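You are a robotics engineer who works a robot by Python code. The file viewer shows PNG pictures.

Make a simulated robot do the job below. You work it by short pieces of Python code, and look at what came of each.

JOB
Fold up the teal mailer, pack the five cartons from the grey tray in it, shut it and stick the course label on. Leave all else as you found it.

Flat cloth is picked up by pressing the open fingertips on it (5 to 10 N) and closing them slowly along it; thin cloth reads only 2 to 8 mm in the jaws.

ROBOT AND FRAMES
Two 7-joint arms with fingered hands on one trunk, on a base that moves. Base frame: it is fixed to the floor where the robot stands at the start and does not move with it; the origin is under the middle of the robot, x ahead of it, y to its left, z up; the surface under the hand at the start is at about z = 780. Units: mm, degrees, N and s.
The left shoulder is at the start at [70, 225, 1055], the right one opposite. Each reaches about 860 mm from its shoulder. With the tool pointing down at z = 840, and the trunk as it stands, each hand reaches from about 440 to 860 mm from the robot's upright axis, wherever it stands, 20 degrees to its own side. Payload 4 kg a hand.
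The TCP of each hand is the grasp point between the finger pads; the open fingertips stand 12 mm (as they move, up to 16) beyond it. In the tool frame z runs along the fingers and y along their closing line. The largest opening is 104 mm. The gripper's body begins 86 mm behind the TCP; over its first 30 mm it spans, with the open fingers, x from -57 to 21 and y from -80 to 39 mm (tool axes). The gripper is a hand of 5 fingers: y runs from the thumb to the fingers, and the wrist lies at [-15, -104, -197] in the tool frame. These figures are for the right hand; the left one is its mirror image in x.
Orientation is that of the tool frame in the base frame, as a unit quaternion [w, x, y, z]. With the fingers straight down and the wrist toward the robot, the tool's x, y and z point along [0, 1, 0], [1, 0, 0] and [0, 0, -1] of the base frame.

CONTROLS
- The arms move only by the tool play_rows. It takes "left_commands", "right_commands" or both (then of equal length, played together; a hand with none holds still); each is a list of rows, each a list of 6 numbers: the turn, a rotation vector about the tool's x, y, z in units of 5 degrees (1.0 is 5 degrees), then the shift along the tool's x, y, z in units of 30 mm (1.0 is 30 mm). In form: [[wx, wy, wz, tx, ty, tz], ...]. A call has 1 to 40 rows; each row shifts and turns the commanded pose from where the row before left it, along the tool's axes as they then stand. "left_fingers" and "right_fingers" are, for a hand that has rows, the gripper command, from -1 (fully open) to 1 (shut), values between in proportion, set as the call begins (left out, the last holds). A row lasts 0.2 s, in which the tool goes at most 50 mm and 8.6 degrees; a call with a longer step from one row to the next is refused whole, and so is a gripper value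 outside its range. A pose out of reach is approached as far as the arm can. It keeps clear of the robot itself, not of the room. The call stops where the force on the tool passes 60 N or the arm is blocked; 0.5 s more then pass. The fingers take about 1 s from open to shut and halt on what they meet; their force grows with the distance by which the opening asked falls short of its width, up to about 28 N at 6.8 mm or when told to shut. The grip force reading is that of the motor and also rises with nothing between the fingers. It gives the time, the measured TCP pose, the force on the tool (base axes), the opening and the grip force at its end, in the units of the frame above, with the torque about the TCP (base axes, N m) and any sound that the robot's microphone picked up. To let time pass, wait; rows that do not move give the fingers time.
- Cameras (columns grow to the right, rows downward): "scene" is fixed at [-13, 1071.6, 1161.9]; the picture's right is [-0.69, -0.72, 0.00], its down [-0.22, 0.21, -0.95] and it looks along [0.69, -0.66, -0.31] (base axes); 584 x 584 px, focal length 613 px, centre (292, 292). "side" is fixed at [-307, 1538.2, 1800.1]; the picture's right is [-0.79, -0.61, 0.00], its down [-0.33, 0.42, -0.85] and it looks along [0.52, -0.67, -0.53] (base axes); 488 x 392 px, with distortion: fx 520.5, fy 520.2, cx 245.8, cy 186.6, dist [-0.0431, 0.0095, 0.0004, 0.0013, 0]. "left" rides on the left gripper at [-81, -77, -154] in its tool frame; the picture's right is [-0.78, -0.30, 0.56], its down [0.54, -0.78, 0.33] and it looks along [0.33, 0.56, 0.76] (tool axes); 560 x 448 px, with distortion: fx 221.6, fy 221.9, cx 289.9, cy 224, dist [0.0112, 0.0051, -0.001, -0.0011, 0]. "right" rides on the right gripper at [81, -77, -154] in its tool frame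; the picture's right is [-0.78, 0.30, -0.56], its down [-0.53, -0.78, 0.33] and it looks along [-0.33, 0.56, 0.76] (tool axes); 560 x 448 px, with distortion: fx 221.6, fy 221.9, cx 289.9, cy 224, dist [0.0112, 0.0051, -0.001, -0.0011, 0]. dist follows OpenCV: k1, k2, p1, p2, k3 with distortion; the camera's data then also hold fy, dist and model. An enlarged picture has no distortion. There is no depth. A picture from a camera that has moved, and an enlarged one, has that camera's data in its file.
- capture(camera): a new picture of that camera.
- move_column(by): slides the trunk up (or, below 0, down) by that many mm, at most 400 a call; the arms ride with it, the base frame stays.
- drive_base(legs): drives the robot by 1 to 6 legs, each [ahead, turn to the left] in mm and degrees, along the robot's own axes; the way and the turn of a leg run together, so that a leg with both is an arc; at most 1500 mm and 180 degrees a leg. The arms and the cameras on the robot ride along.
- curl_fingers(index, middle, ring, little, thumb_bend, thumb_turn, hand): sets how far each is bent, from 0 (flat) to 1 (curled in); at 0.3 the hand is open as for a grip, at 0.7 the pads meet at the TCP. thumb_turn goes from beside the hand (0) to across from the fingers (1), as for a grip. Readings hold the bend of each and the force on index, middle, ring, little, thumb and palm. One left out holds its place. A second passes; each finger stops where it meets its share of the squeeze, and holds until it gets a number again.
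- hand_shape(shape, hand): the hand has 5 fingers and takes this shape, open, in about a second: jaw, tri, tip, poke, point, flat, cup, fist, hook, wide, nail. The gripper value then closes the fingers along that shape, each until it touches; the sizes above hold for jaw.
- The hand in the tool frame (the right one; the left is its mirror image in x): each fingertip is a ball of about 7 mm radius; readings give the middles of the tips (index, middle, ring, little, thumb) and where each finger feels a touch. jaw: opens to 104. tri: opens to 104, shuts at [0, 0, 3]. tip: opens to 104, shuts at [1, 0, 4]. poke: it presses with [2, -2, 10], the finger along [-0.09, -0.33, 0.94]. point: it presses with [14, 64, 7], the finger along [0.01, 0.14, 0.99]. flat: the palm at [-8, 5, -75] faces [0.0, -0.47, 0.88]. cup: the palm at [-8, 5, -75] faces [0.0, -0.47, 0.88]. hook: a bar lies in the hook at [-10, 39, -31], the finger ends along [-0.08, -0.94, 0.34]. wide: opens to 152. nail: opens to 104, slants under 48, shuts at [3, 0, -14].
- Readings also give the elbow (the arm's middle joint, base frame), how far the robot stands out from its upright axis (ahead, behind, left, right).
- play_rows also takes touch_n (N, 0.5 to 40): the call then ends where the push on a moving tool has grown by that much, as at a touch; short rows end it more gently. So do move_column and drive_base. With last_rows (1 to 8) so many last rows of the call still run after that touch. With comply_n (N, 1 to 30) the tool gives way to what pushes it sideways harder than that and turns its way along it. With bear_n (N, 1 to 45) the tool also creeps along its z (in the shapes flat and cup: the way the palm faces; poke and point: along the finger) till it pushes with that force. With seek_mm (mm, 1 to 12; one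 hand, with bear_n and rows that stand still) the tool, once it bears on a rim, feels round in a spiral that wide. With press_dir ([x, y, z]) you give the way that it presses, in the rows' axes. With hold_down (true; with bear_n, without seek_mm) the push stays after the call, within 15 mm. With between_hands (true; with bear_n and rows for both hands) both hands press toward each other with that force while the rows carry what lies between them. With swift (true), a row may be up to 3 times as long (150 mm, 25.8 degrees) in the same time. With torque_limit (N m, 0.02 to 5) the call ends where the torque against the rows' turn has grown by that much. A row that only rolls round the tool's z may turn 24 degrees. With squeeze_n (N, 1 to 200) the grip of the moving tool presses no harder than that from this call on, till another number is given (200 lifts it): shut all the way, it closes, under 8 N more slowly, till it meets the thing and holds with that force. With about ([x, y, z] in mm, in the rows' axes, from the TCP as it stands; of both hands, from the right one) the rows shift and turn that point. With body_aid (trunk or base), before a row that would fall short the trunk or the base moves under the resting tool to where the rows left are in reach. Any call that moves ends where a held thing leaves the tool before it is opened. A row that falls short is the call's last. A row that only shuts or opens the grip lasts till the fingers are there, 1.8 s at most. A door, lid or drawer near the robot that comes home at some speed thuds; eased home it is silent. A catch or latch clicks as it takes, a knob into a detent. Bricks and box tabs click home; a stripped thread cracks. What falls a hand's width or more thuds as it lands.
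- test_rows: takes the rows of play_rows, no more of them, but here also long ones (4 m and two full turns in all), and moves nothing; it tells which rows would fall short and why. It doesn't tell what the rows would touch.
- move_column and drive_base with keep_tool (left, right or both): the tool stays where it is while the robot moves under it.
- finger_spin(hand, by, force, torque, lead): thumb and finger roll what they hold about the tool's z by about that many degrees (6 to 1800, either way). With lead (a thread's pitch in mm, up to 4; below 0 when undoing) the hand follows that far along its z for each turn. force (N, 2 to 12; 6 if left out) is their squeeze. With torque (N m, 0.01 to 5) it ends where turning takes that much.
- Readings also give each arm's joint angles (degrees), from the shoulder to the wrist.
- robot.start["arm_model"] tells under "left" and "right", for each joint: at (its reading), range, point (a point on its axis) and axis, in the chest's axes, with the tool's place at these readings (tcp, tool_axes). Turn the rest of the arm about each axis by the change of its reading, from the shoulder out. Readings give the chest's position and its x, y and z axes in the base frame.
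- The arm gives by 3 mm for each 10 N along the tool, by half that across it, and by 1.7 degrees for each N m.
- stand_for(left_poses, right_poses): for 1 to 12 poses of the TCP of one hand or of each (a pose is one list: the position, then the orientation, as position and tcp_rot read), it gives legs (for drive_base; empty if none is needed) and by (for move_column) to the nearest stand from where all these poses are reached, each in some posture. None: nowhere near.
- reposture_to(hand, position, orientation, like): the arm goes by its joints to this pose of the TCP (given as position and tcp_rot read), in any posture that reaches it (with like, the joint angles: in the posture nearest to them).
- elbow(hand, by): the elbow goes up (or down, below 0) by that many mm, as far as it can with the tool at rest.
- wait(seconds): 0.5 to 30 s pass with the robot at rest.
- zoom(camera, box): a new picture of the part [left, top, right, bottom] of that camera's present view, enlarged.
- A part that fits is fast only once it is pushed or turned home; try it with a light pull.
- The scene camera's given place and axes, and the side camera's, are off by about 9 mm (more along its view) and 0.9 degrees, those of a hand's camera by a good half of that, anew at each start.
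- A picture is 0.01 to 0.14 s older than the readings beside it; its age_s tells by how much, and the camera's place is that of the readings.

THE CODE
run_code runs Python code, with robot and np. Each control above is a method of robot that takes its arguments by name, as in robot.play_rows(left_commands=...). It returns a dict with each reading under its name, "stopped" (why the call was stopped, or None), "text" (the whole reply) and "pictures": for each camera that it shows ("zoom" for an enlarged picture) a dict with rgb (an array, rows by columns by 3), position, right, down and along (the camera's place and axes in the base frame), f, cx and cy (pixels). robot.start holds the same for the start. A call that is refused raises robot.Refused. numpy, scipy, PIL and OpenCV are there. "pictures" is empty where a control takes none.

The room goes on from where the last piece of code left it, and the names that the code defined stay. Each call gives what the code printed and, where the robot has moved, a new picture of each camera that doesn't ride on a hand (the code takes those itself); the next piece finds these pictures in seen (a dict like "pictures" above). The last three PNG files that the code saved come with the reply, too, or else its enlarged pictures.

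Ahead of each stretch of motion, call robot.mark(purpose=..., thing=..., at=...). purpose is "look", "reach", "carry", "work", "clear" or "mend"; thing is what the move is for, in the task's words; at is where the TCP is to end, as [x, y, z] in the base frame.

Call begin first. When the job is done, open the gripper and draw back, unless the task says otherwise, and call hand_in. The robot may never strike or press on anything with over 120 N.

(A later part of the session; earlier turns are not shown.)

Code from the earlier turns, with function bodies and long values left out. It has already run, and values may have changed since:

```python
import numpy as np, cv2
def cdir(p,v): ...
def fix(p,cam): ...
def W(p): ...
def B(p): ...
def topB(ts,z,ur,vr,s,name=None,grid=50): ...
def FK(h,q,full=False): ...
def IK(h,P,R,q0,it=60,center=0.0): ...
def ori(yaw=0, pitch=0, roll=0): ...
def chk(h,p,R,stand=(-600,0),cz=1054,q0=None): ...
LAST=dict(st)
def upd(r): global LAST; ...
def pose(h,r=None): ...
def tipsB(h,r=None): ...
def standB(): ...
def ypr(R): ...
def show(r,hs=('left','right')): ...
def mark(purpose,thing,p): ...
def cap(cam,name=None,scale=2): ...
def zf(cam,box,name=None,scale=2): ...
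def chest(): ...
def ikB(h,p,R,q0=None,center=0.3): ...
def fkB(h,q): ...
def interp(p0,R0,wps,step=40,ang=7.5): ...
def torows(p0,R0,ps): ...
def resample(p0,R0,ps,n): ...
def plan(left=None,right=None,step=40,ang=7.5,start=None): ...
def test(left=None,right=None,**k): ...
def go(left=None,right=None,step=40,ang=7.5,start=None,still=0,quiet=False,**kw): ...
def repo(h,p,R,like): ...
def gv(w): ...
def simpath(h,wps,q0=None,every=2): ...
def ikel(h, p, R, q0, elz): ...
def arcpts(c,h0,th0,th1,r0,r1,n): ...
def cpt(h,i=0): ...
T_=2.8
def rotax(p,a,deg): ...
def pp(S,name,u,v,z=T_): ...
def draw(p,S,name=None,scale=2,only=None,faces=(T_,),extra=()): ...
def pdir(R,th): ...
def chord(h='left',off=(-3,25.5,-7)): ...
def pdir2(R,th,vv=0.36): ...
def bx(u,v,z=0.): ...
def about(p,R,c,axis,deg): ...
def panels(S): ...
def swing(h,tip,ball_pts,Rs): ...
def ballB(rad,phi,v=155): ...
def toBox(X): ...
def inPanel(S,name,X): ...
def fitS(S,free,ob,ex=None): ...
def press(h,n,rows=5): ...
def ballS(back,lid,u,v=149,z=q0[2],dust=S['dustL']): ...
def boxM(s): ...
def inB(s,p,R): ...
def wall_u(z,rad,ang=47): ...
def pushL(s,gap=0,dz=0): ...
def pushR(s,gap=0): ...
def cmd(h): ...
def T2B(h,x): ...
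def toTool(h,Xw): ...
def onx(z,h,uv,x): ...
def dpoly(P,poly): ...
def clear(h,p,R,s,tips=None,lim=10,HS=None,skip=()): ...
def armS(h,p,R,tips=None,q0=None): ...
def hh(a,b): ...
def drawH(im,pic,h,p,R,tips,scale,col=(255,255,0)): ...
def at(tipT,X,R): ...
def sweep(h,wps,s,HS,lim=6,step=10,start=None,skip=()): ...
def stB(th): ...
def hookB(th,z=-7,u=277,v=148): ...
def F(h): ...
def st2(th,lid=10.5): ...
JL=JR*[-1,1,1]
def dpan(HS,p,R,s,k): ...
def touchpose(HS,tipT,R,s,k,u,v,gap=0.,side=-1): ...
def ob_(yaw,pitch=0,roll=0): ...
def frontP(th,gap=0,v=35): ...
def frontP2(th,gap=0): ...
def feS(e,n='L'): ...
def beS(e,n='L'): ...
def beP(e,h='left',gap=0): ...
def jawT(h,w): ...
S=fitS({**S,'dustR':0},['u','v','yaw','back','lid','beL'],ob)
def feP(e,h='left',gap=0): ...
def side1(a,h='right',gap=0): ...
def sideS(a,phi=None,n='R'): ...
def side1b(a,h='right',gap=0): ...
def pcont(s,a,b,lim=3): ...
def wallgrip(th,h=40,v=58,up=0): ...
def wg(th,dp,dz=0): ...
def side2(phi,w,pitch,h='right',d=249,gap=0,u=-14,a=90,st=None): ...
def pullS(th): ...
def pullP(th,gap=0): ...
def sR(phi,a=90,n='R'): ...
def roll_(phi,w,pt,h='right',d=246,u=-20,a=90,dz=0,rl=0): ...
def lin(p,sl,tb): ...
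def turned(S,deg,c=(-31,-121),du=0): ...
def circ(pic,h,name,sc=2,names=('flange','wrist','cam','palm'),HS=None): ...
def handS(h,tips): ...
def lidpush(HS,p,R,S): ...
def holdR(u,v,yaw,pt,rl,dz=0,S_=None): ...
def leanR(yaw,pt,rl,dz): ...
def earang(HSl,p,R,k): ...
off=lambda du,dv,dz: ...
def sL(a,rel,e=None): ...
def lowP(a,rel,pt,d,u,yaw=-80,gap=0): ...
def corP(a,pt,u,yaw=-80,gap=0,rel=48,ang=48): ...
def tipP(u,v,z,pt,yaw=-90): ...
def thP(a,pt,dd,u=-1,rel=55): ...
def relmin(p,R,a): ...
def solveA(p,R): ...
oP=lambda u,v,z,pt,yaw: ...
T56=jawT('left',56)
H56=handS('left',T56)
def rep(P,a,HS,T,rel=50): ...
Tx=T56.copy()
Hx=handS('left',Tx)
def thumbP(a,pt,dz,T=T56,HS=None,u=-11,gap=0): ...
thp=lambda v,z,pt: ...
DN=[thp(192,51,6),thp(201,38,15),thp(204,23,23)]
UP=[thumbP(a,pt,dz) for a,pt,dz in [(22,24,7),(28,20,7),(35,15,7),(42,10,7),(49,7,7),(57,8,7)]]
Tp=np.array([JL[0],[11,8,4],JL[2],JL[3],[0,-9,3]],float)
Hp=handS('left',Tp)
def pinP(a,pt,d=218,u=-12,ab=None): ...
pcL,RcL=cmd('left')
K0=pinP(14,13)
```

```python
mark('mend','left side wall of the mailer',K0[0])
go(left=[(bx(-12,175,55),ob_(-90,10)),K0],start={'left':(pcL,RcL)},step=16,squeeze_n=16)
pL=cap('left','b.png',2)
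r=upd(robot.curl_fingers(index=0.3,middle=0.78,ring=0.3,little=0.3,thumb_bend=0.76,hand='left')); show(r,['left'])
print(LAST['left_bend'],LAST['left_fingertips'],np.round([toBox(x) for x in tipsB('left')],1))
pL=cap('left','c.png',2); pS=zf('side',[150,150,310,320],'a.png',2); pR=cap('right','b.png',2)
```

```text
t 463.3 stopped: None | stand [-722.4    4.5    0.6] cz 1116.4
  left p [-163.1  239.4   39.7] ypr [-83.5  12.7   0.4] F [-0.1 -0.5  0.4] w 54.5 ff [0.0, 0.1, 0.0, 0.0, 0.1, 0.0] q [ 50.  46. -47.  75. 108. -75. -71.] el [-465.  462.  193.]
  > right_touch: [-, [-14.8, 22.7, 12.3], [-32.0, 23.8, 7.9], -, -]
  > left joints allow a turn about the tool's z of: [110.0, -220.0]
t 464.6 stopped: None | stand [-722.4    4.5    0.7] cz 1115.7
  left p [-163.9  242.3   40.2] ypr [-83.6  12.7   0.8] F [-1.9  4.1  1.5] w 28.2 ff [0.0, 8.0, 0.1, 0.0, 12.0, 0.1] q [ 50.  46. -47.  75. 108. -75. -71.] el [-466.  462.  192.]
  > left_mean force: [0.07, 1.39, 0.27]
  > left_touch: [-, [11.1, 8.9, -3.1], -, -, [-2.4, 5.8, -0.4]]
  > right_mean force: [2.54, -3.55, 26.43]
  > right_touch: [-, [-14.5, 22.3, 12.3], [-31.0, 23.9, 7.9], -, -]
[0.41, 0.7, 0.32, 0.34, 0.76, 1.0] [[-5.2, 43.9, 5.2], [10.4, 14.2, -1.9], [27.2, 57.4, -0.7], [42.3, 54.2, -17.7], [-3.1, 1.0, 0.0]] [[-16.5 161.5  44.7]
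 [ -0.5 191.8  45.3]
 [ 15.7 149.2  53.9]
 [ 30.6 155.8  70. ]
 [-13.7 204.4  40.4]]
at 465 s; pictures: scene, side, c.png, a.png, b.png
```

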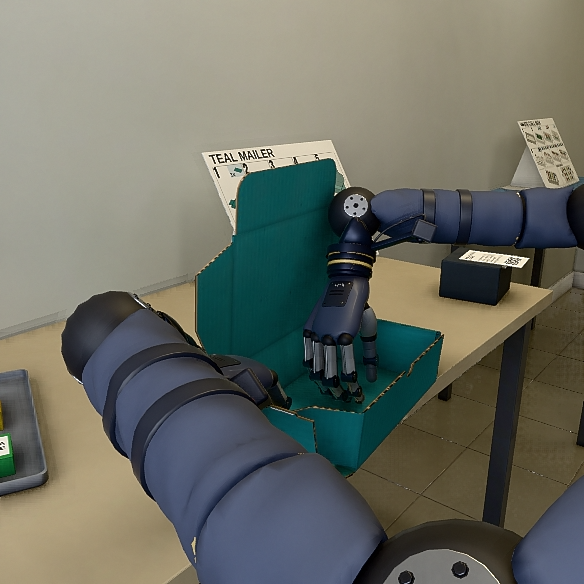

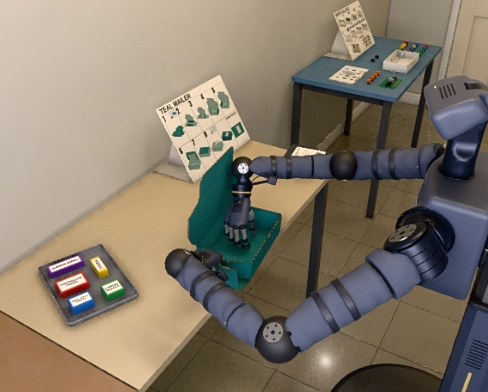

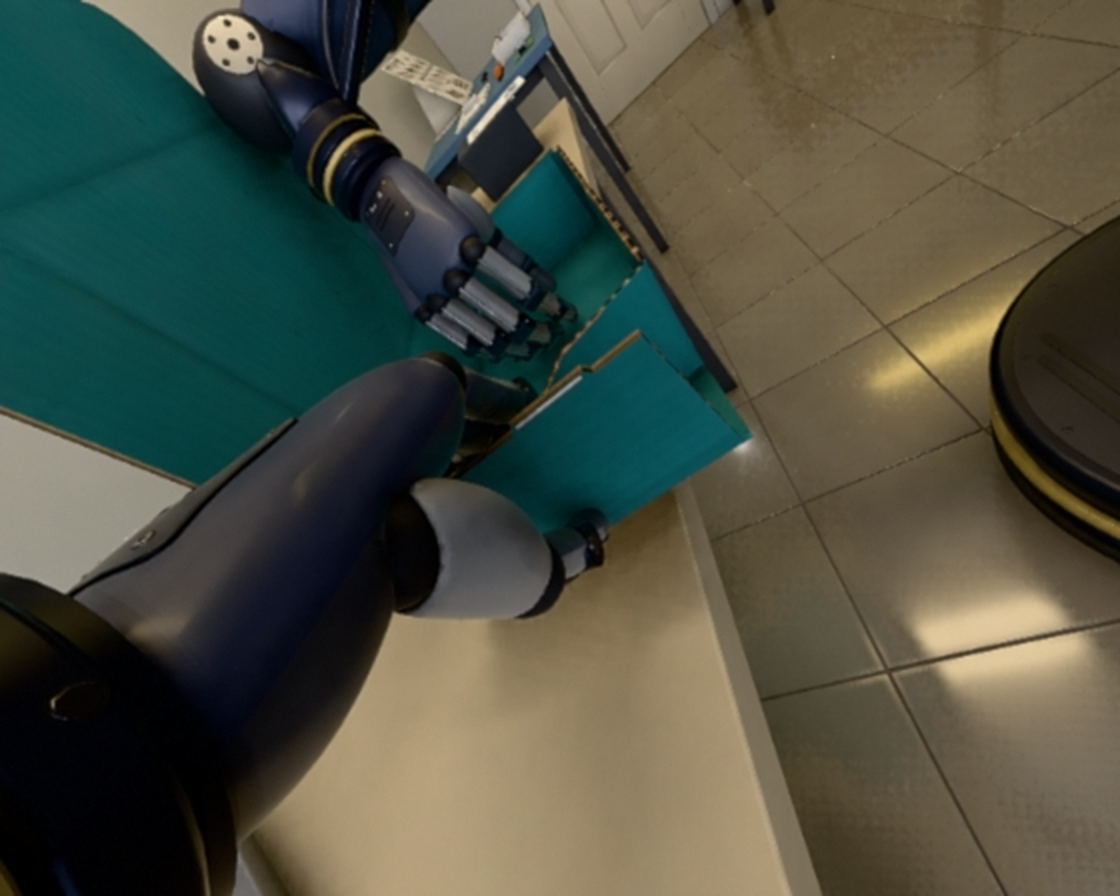

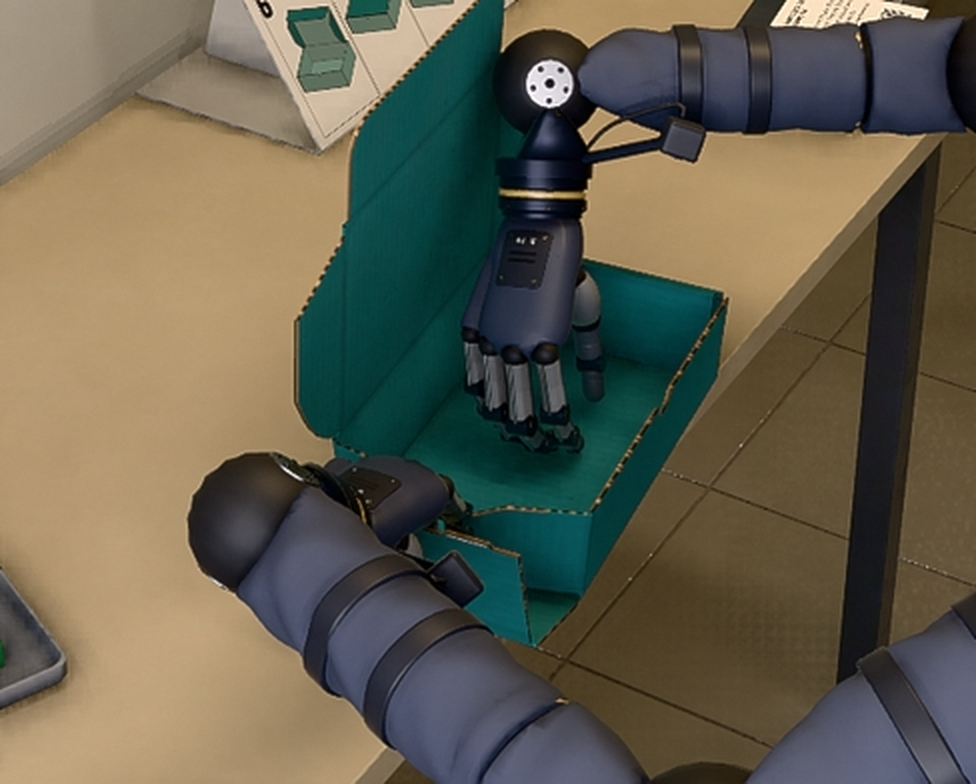

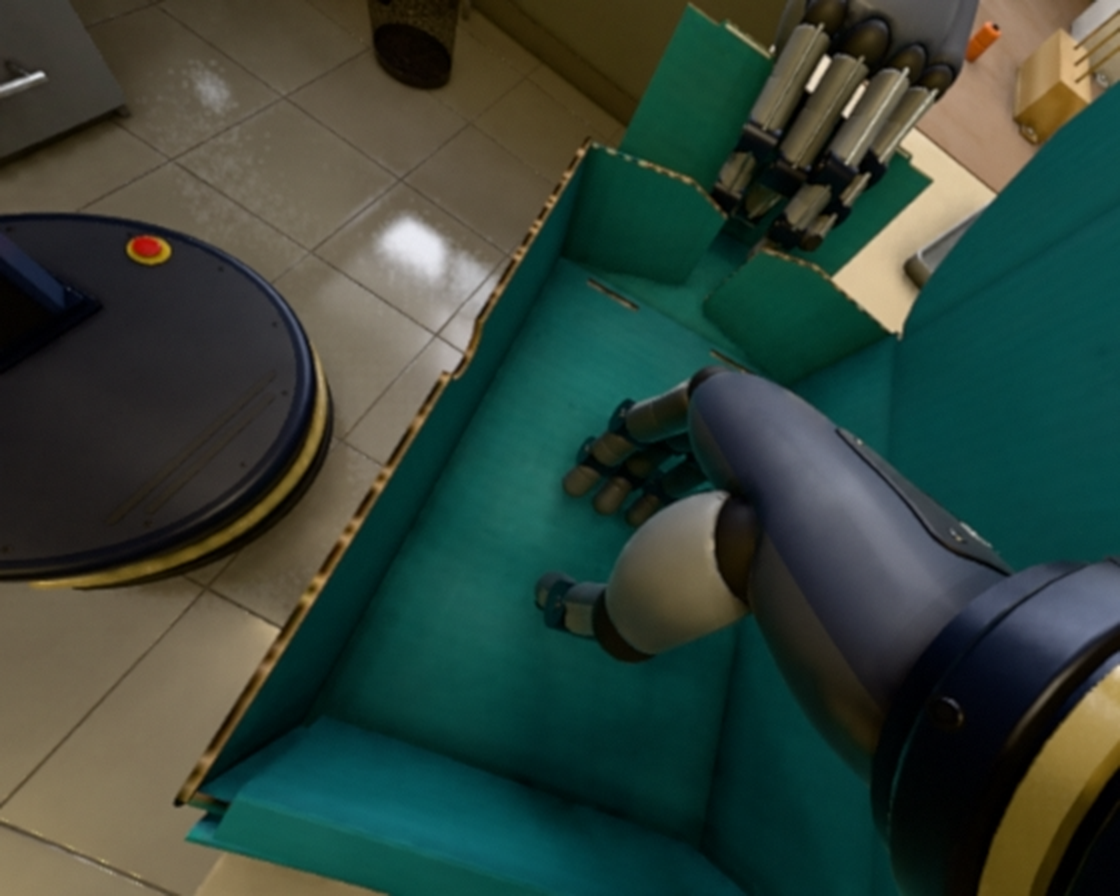

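```python
r=upd(robot.curl_fingers(index=0.08,ring=0.26,little=0.26,hand='left')); show(r,['left'])
print(LAST['left_bend'],LAST['left_fingertips'],np.round([toBox(x) for x in tipsB('left')],1))
pL=cap('left','c.png',2); pS=zf('side',[150,150,310,320],'a.png',2); pR=cap('right','b.png',2)
```

```text
t 465.8 stopped: None | stand [-722.4    4.5    0.7] cz 1115.7
  left p [-163.8  240.6   39.4] ypr [-83.7  12.7   0.8] F [-2.6  3.8  1.2] w 58.9 ff [0.2, 5.3, 0.1, 0.0, 8.2, 0.0] q [ 50.  46. -47.  75. 108. -75. -71.] el [-466.  462.  192.]
  > left_mean force: [-2.23, 3.46, 0.76]
  > left_touch: [-, [11.5, 7.3, -3.3], -, -, [-1.0, 4.0, 0.4]]
  > right_mean force: [3.42, -2.58, 26.11]
  > right_touch: [-, [-15.6, 22.8, 12.0], [-31.2, 24.1, 8.8], -, -]
[0.21, 0.71, 0.26, 0.33, 0.74, 1.0] [[-9.2, 71.8, -4.3], [10.8, 11.9, -3.1], [28.2, 64.5, -1.0], [42.2, 54.9, -18.0], [0.0, -0.7, 0.2]] [[-21.3 134.7  59.2]
 [ -0.2 192.6  45.2]
 [ 16.3 140.5  54.9]
 [ 30.3 153.4  69.6]
 [-10.7 204.3  39.1]]
at 466 s; pictures: scene, side, c.png, a.png, b.png
```

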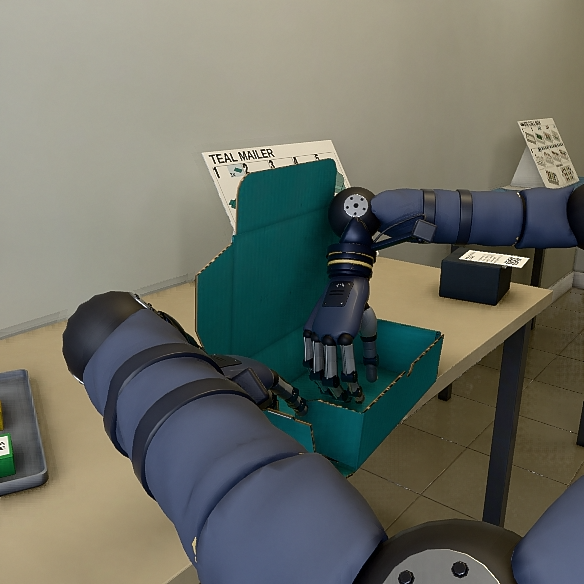

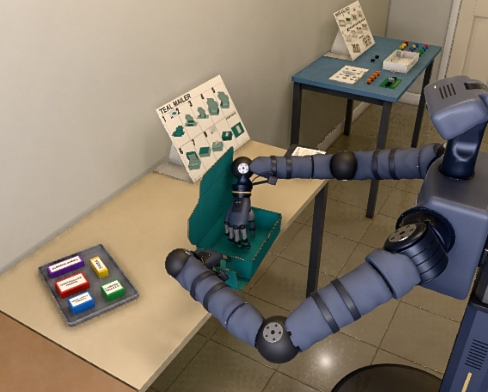

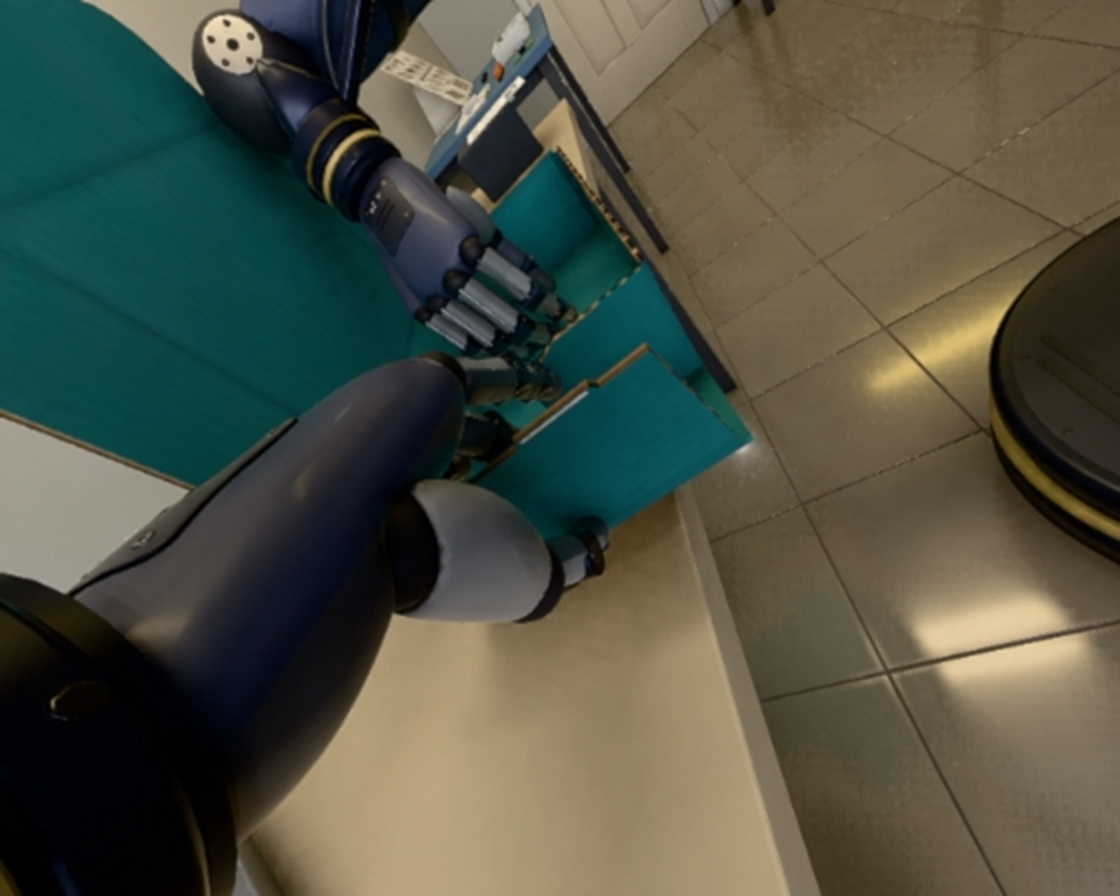

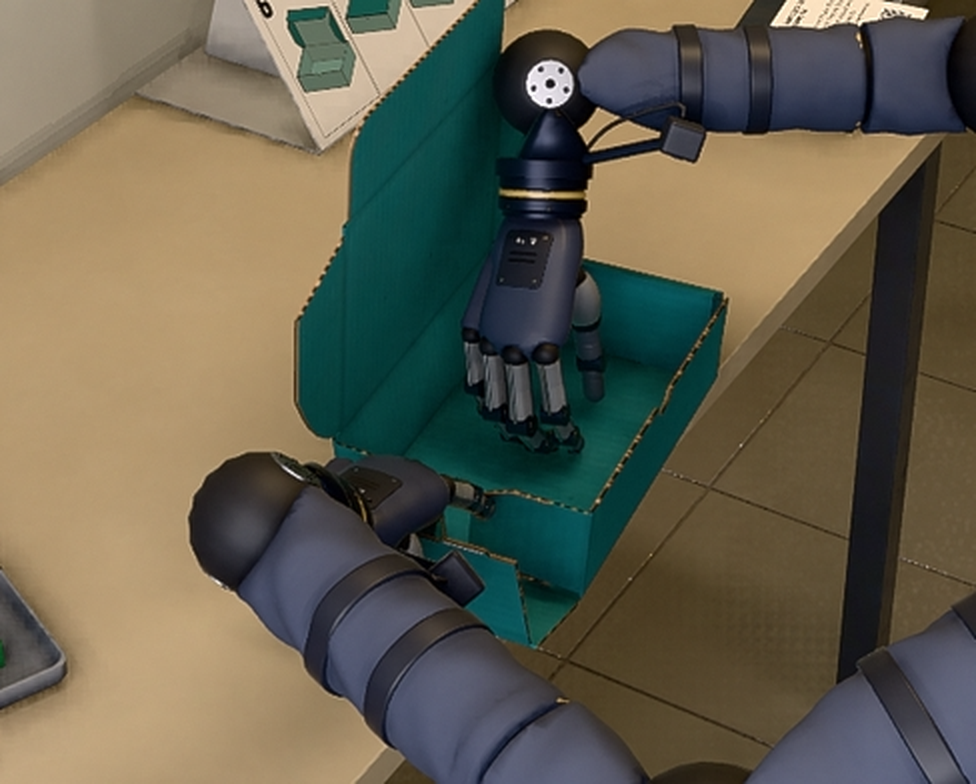

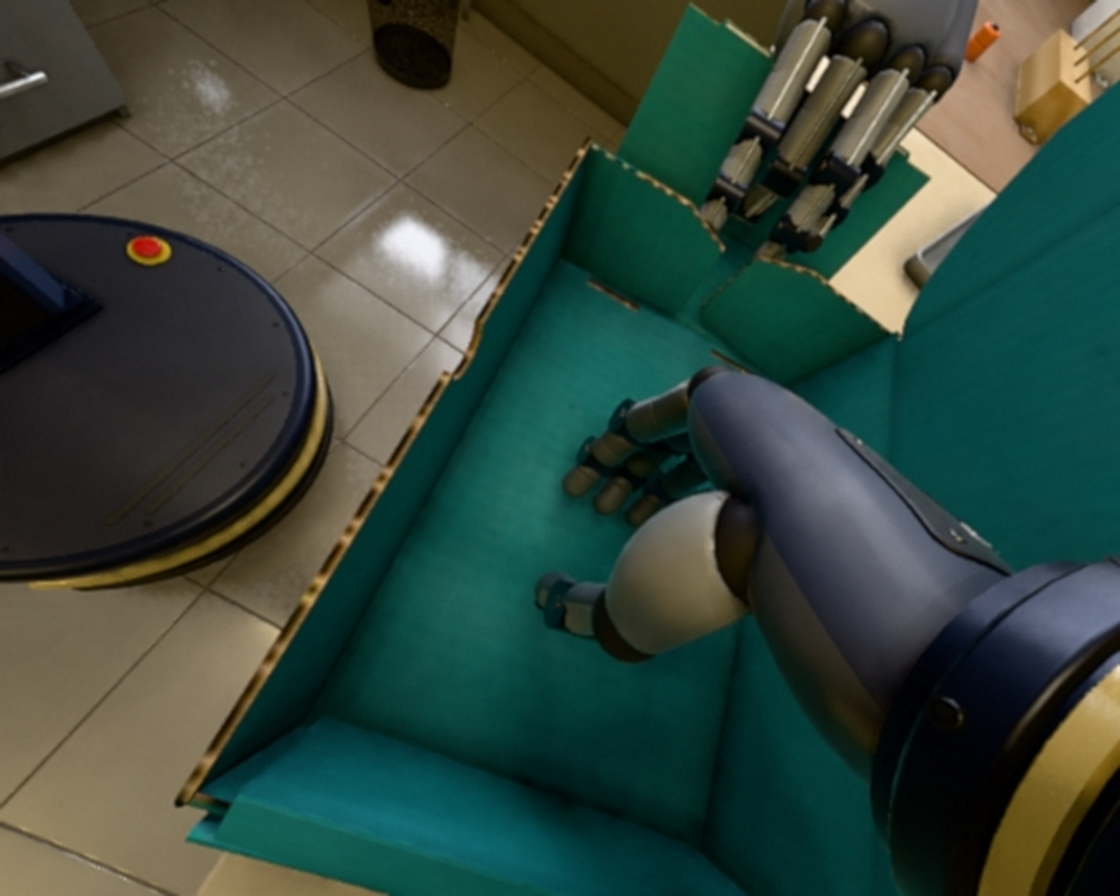

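```python
ob=[(pS,2,(535,647),'outL',-82.7,197,0),(pL,2,(753,438),'outL',-82.7,197,0),(pL,2,(648,346),'inL',-75.5,273,0),(pS,2,(516,562),'inL',-75.5,273,0),(pL,2,(705,368),'outL',-82.7,125.5),
    (pR,2,(692,4),'inL',-75.5,273),(pR,2,(928,177),'inL',75.5,273),(pR,2,(176,803),'front',-152.5,-123,0),(pR,2,(588,137),'front',-152.5,123,0),(pR,2,(900,333),'back',152.2,123,T_),(pL,2,(645,260),'front',-152.5,123,0),(pL,2,(557,146),'front',-152.5,-123,0),
    (pR,2,(723,249),'feL',-134.5,200,1.4),(pR,2,(757,258),'beL',134.2,200,1.4),(pR,2,(701,311),'beL',88.2,200,1.4)]
s=fitS({**S,'outL':18,'stL':28,'inL':28,'feL':88,'beL':85},['u','v','yaw','front','back','feL','beL','outL','inL'],ob); S.update(s)
Tp=np.array(LAST['left_fingertips']); pcT=(Tp[1]+Tp[4])/2; pm,Rm=pose('left'); print('pinch',inPanel(S,'inL',pm+Rm@pcT).round(1),toBox(pm+Rm@pcT).round(1))
dP=inPanel(S,'inL',pm+Rm@pcT)[1]; uP=inPanel(S,'inL',pm+Rm@pcT)[0]; Hp=handS('left',Tp)
def pinP(a,pt,rel,lead=0):
    R=ob_(-90,pt); return at(pcT,pp(sL(a+lead,rel),'inL',uP,dP,1.4),R)
pcL,RcL=cmd('left'); print('cmd',toBox(pcL+RcL@pcT).round(1))
K=[]
for a,pt,rel in [(22,6,56),(28,-1,58),(35,-8,60),(42,-14,60),(50,-19,60),(58,-20,58)]:
    p,R=pinP(a,pt,rel,3); K.append((p,R)); s_=sL(a,rel)
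    print(a,pt,toBox(p+R@pcT).round(),'index',toBox(p+R@Tp[0]).round(),'ring',toBox(p+R@Tp[2]).round(),clear('left',*pinP(a,pt,rel),{**s_,'feL':150,'beL':150},HS=Hp,lim=4))
test(left=K,start={'left':(pcL,RcL)},step=8,ang=4)
```

```text
{'u': -127.24, 'v': 38.77, 'yaw': 7.44, 'front': 85.49, 'back': 83.03, 'feL': 89.24, 'beL': 85.82, 'outL': 17.55, 'inL': 36.93} res [2.4 1.6 2.5 0.9 2.3 2.8 1.1 2.  1.4 1.6 2.8 3.  1.2 1.7 1.6] []
pinch [ -4.8 218.    1.6] [ -4.8 199.6  42.1]
cmd [ -5.4 198.7  42.7]
22 6 [ -5. 196.  51.] index [-19. 131.  61.] ring [ 18. 138.  57.] {'tT>inL': -3.3, 'mT>inL': -2.0, 't2>inL': -1.7}
28 -1 [ -5. 190.  58.] index [-19. 124.  60.] ring [ 18. 131.  57.] {'tT>inL': -3.3, 'mT>inL': -2.0, 't2>inL': -1.6}
35 -8 [ -5. 182.  66.] index [-19. 116.  59.] ring [ 18. 124.  57.] {'tT>inL': -3.3, 'mT>inL': -2.0, 't2>inL': -1.3}
42 -14 [ -5. 174.  72.] index [-19. 109.  59.] ring [ 18. 117.  58.] {'tT>inL': -3.3, 'mT>inL': -2.0, 't2>inL': -1.1}
50 -19 [ -5. 163.  78.] index [-19. 100.  59.] ring [ 18. 108.  59.] {'tT>inL': -3.4, 'mT>inL': -2.1, 't2>inL': -0.7, 'm3>inL': 3.8}
58 -20 [ -5. 153.  83.] index [-19.  90.  63.] ring [18. 98. 62.] {'tT>inL': -3.6, 'mT>inL': -2.3, 't2>inL': -0.1, 'm3>inL': 3.4}
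rows 12 every row is in reach
left fingertips at the last pose, as now bent (base frame): [[423.0, 620.0, 842.0], [428.0, 682.0, 861.0], [457.0, 639.0, 842.0], [470.0, 646.0, 862.0], [413.0, 692.0, 863.0]]
at 466 s; pictures: scene, side
```

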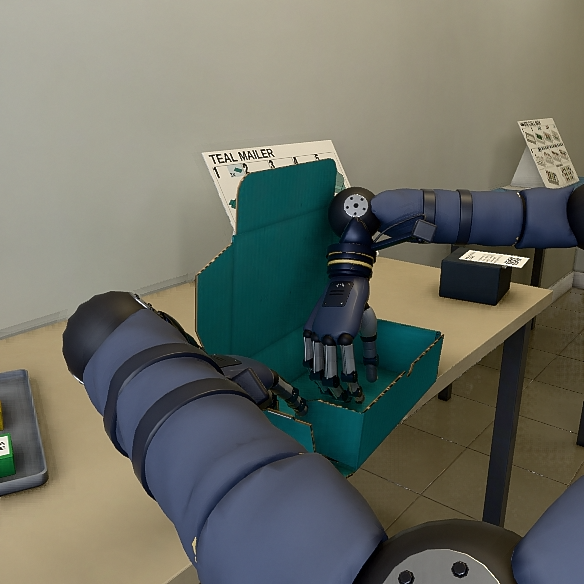

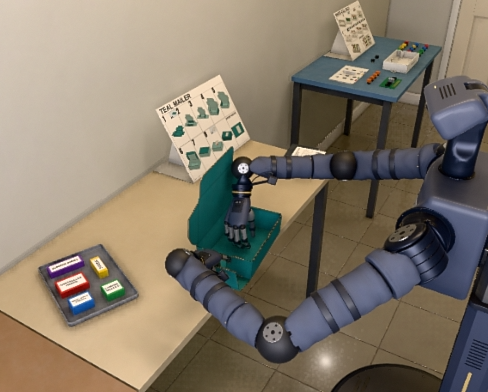

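```python
K=[pinP(a,pt,rel,3) for a,pt,rel in [(21,4,64),(27,-3,63),(34,-10,62),(41,-16,61),(49,-20,60),(58,-21,58)]]
mark('work','left side wall of the mailer',K[-1][0])
go(left=K,start={'left':(pcL,RcL)},step=8,ang=4); show(LAST|{'text':''},['right'])
print(np.round([toBox(x) for x in tipsB('left')],1))
pL=cap('left','c.png',2); pS=zf('side',[150,150,310,320],'a.png',2); pR=cap('right','b.png',2)
```

```text
t 469.0 stopped: None | stand [-722.4    4.5    0.7] cz 1116.1
  left p [-159.2  197.2   82.9] ypr [-82.4 -21.1   1.4] F [ 0.1  2.9 -0.2] w 61.2 ff [0.4, 6.0, 0.5, 0.1, 8.2, 0.1] q [ 70.  36. -64.  82.  81. -89. -41.] el [-394.  411.  250.]
  > left_touch: [[-14.1, 80.0, -8.8], [10.9, 8.6, -3.1], [32.4, 72.6, -3.8], -, [-0.8, 3.5, 1.1]]
  > right_touch: [-, [-15.1, 21.2, 12.6], [-30.3, 24.4, 7.7], -, -]
  > left joints allow a turn about the tool's z of: [120.0, -210.0]
t 469.0 stopped: None | stand [-722.4    4.5    0.7] cz 1116.1
  right p [-142.2   12.1   21.8] ypr [97.1 -8.4 12.5] F [ 1.8 -2.4 26. ] w 33.8 ff [0.1, 12.4, 13.8, 0.1, 0.1, 0.0] q [ 70.   3. -64.  42.  89. -86. -59.] el [-338. -217.  231.]
[[-20.4  90.   60.4]
 [ -0.4 148.9  81.8]
 [ 17.2 100.5  61.3]
 [ 31.5 101.8  81.8]
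 [-11.2 161.9  83. ]]
at 469 s; pictures: scene, side, c.png, a.png, b.png
```

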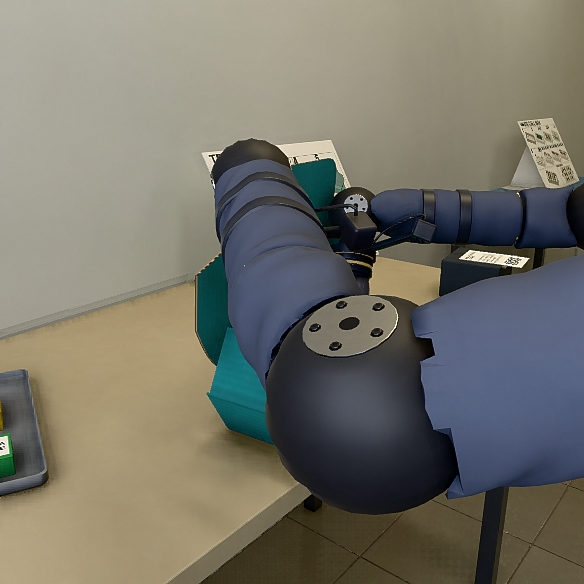

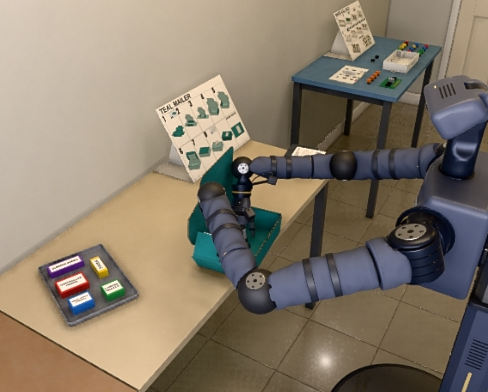

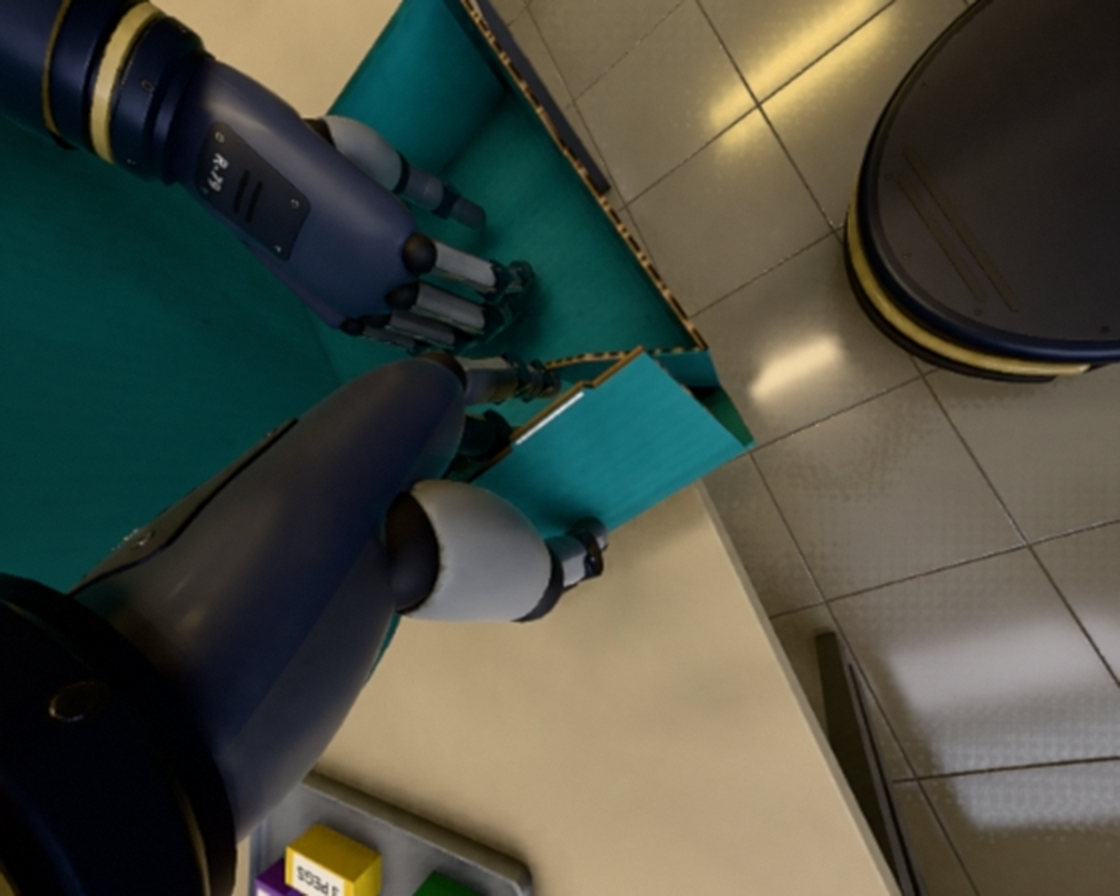

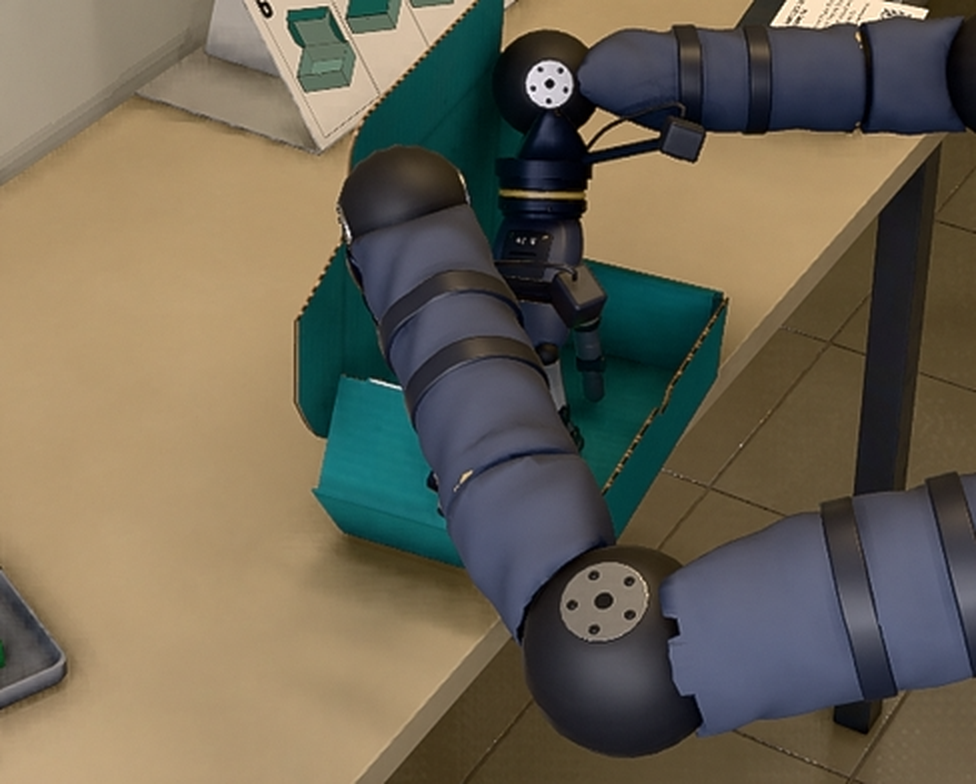

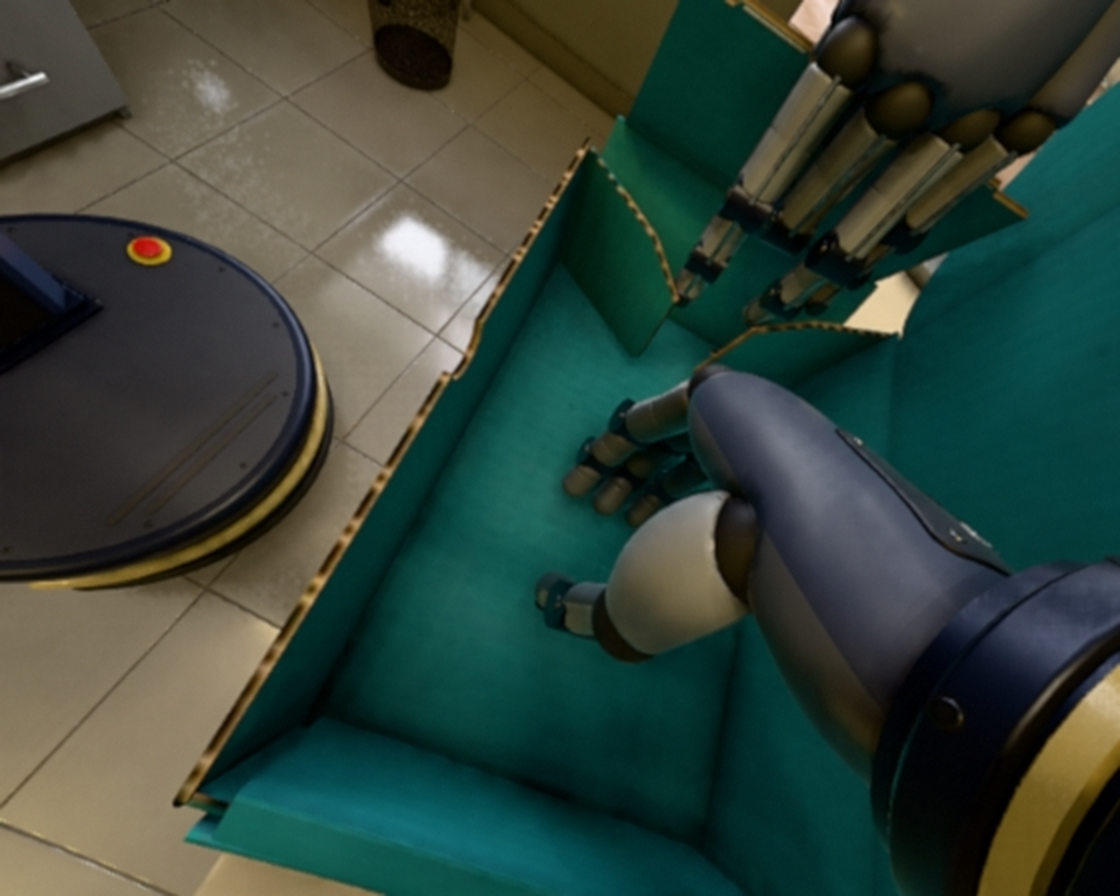

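```python
ob=[(pS,2,(314,490),'outL',82.7,197,0),(pS,2,(345,534),'outL',82.7,125.5,0),(pS,2,(342,376),'inL',75.5,273,0),(pL,2,(753,443),'outL',-82.7,197,0),(pL,2,(644,351),'inL',-75.5,273,0),(pL,2,(719,386),'outL',-82.7,125.5),
    (pR,2,(619,117),'outL',-82.7,197),(pR,2,(1028,217),'inL',75.5,273),(pR,2,(176,803),'front',-152.5,-123,0),(pR,2,(588,137),'front',-152.5,123,0),(pR,2,(900,333),'back',152.2,123,T_),(pL,2,(708,346),'front',-152.5,123,0),(pS,2,(295,318),'dustL',283,176.5,1.4)]
s=fitS({**S,'outL':57,'stL':28,'inL':28,'feL':125,'beL':120},['u','v','yaw','front','back','lid','outL','inL'],ob); S.update(s)
pm,Rm=pose('left'); print('pinch',inPanel(S,'inL',pm+Rm@pcT).round(1),toBox(pm+Rm@pcT).round(1),pcont(S,'inL','dustL'),pcont(S,'inL','lid'))
AR=armS('right',*pose('right'))
K2=[pinP(a,pt,rel,2) for a,pt,rel in [(65,-18,52),(72,-14,42),(80,-11,32),(87,-8,24)]]
for (p,R) in K2: print(toBox(p+R@pcT).round(),'index',toBox(p+R@Tp[0]).round(),hh(armS('left',p,R,Tp),AR))
print([pcont(sL(a,r_),'inL','lid')[2] for a,r_ in [(65,52),(72,42),(80,32),(87,24),(90,52)]],[pcont(sL(a,r_),'inL','dustL')[2] for a,r_ in [(65,52),(72,42),(80,32),(87,24),(68,52)]])
TRS=[]
for t,v,z,pt in [(.45,148,88,0),(.65,152,76,8),(.85,152,65,16),(1.05,150,57,24),(1.25,147,55,32),(1.45,142,56,39),(1.65,136,58,45),(1.85,131,59,49)]:
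    f=min(1,t/.95); T=Tp+(JL-Tp)*f; p,R=at(T[4],bx(-11,v,z),ob_(-90,pt)); TRS.append((p,R)); HS=handS('left',T)
    N,C,r=HS; m=np.array([n[0]=='t' for n in N]); HT=([n for n in N if n[0]=='t'],C[m],r[m])
    a=next((a for a in range(45,92) if min(dpan(HT,p,R,sL(a,52),k)[0] for k in('outL','stL','inL'))>-.5 and inPanel(sL(a,52),'outL',p+R@T[4])[2]<0 or a==91))
    print(t,'a',a,'tip',toBox(p+R@T[1]).round(),{k:v for k,v in clear('left',p,R,sL(a,52),HS=HS,lim=8).items() if k[0]!='t'},hh(armS('left',p,R,T),AR))
test(left=K2+TRS,start={'left':K[-1]},step=45,ang=8.5)
```

```text
{'u': -127.0, 'v': 39.94, 'yaw': 7.77, 'front': 85.66, 'back': 81.24, 'lid': 13.79, 'outL': 60.02, 'inL': 29.41} res [0.4 1.8 1.  0.7 1.7 0.3 2.3 1.8 1.5 1.6 0.4 2.3 1.8] []
pinch [ -5.3 217.8   1.7] [ -5.3 154.3  82.4] ('inL', 'dustL', 9.8, array([ 75.5, 273. ,   0. ])) ('inL', 'lid', 16.7, array([ 75.5, 273. ,   2.8]))
[ -5. 146.  86.] index [-19.  82.  69.] (44, 'i2', 'm1')
[ -5. 138.  90.] index [-19.  73.  76.] (38, 'i2', 'i1')
[ -5. 129.  92.] index [-19.  63.  82.] (29, 'i2', 'i1')
[ -5. 120.  93.] index [-19.  54.  86.] (21, 'i2', 'i1')
[12.6, 9.7, 8.8, 8.7, 10.7] [9.5, 9.1, 9.0, 9.7, 9.6]
0.45 a 77 tip [-0. 85. 89.] {} (21, 'iT', 'i1')
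0.65 a 76 tip [-0. 67. 88.] {} (16, 'rT', 'm1')
0.85 a 76 tip [-0. 48. 93.] {} (9, 'rT', 'm1')
1.05 a 77 tip [  0.  40. 104.] {} (6, 'mT', 'm1')
1.25 a 78 tip [  0.  45. 116.] {} (16, 'mT', 'palm')
1.45 a 83 tip [  0.  48. 129.] {} (26, 'mT', 'palm')
1.65 a 89 tip [  0.  50. 141.] {} (36, 'mT', 'palm')
1.85 a 91 tip [  0.  51. 147.] {} (42, 'mT', 'palm')
rows 12 every row is in reach
left fingertips at the last pose, as now bent (base frame): [[430.0, 583.0, 944.0], [440.0, 626.0, 896.0], [465.0, 595.0, 935.0], [474.0, 618.0, 941.0], [427.0, 629.0, 884.0]]
at 469 s; pictures: scene, side
```

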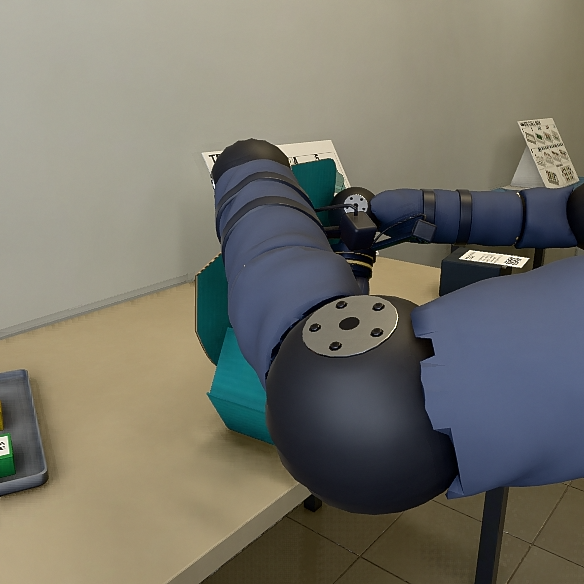

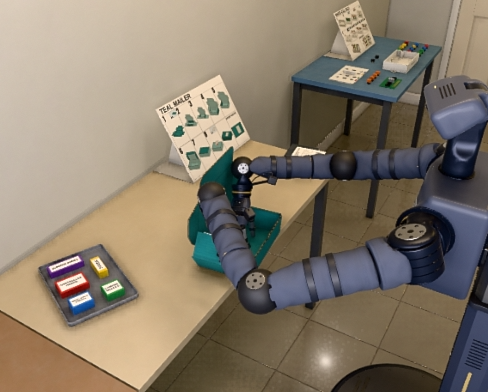

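```python
T94=jawT('left',94); T94[:4,2]-=1.5; T94[4,2]-=1.5
TRS=[]
for t,v,z,pt in [(.45,152,88,0),(.65,158,76,8),(.85,160,64,16),(1.05,158,56,24),(1.25,153,54,32),(1.45,145,56,39),(1.65,137,58,45),(1.85,131,59,49)]:
    f=min(1,t/.9); T=Tp+(T94-Tp)*f; p,R=at(T[4],bx(-11,v,z),ob_(-90,pt)); TRS.append((p,R))
    print(t,hh(armS('left',p,R,T),AR),end=' ')
go(left=K2,start={'left':K[-1]},step=8,ang=4)
pR=cap('right','b.png',2); pL=cap('left','c.png',2); pS=zf('side',[150,150,310,320],'a.png',2)
```

```text
0.45 (27, 'r3', 'm1') 0.65 (26, 'r3', 'm1') 0.85 (21, 'm3', 'm1') 1.05 (21, 'mT', 'm1') 1.25 (26, 'mT', 'm1') 1.45 (32, 'mT', 'palm') 1.65 (37, 'mT', 'palm') 1.85 (41, 'mT', 'palm') t 470.8 stopped: None | stand [-722.4    4.5    0.7] cz 1116.1
  left p [-155.9  163.7   90.6] ypr [-82.7  -7.9   1.7] F [-0.3  1.3  0.4] w 61.1 ff [0.1, 7.0, 0.0, 0.3, 9.6, 0.1] q [ 66.  36. -58.  83.  87. -82. -44.] el [-403.  413.  234.]
  > left_touch: [-, [11.2, 9.3, -2.2], -, -, [0.0, 3.8, 2.1]]
  > right_touch: [-, [-14.9, 21.4, 11.9], [-31.0, 24.1, 7.9], -, -]
  > left joints allow a turn about the tool's z of: [120.0, -210.0]
at 471 s; pictures: scene, side, b.png, c.png, a.png
```

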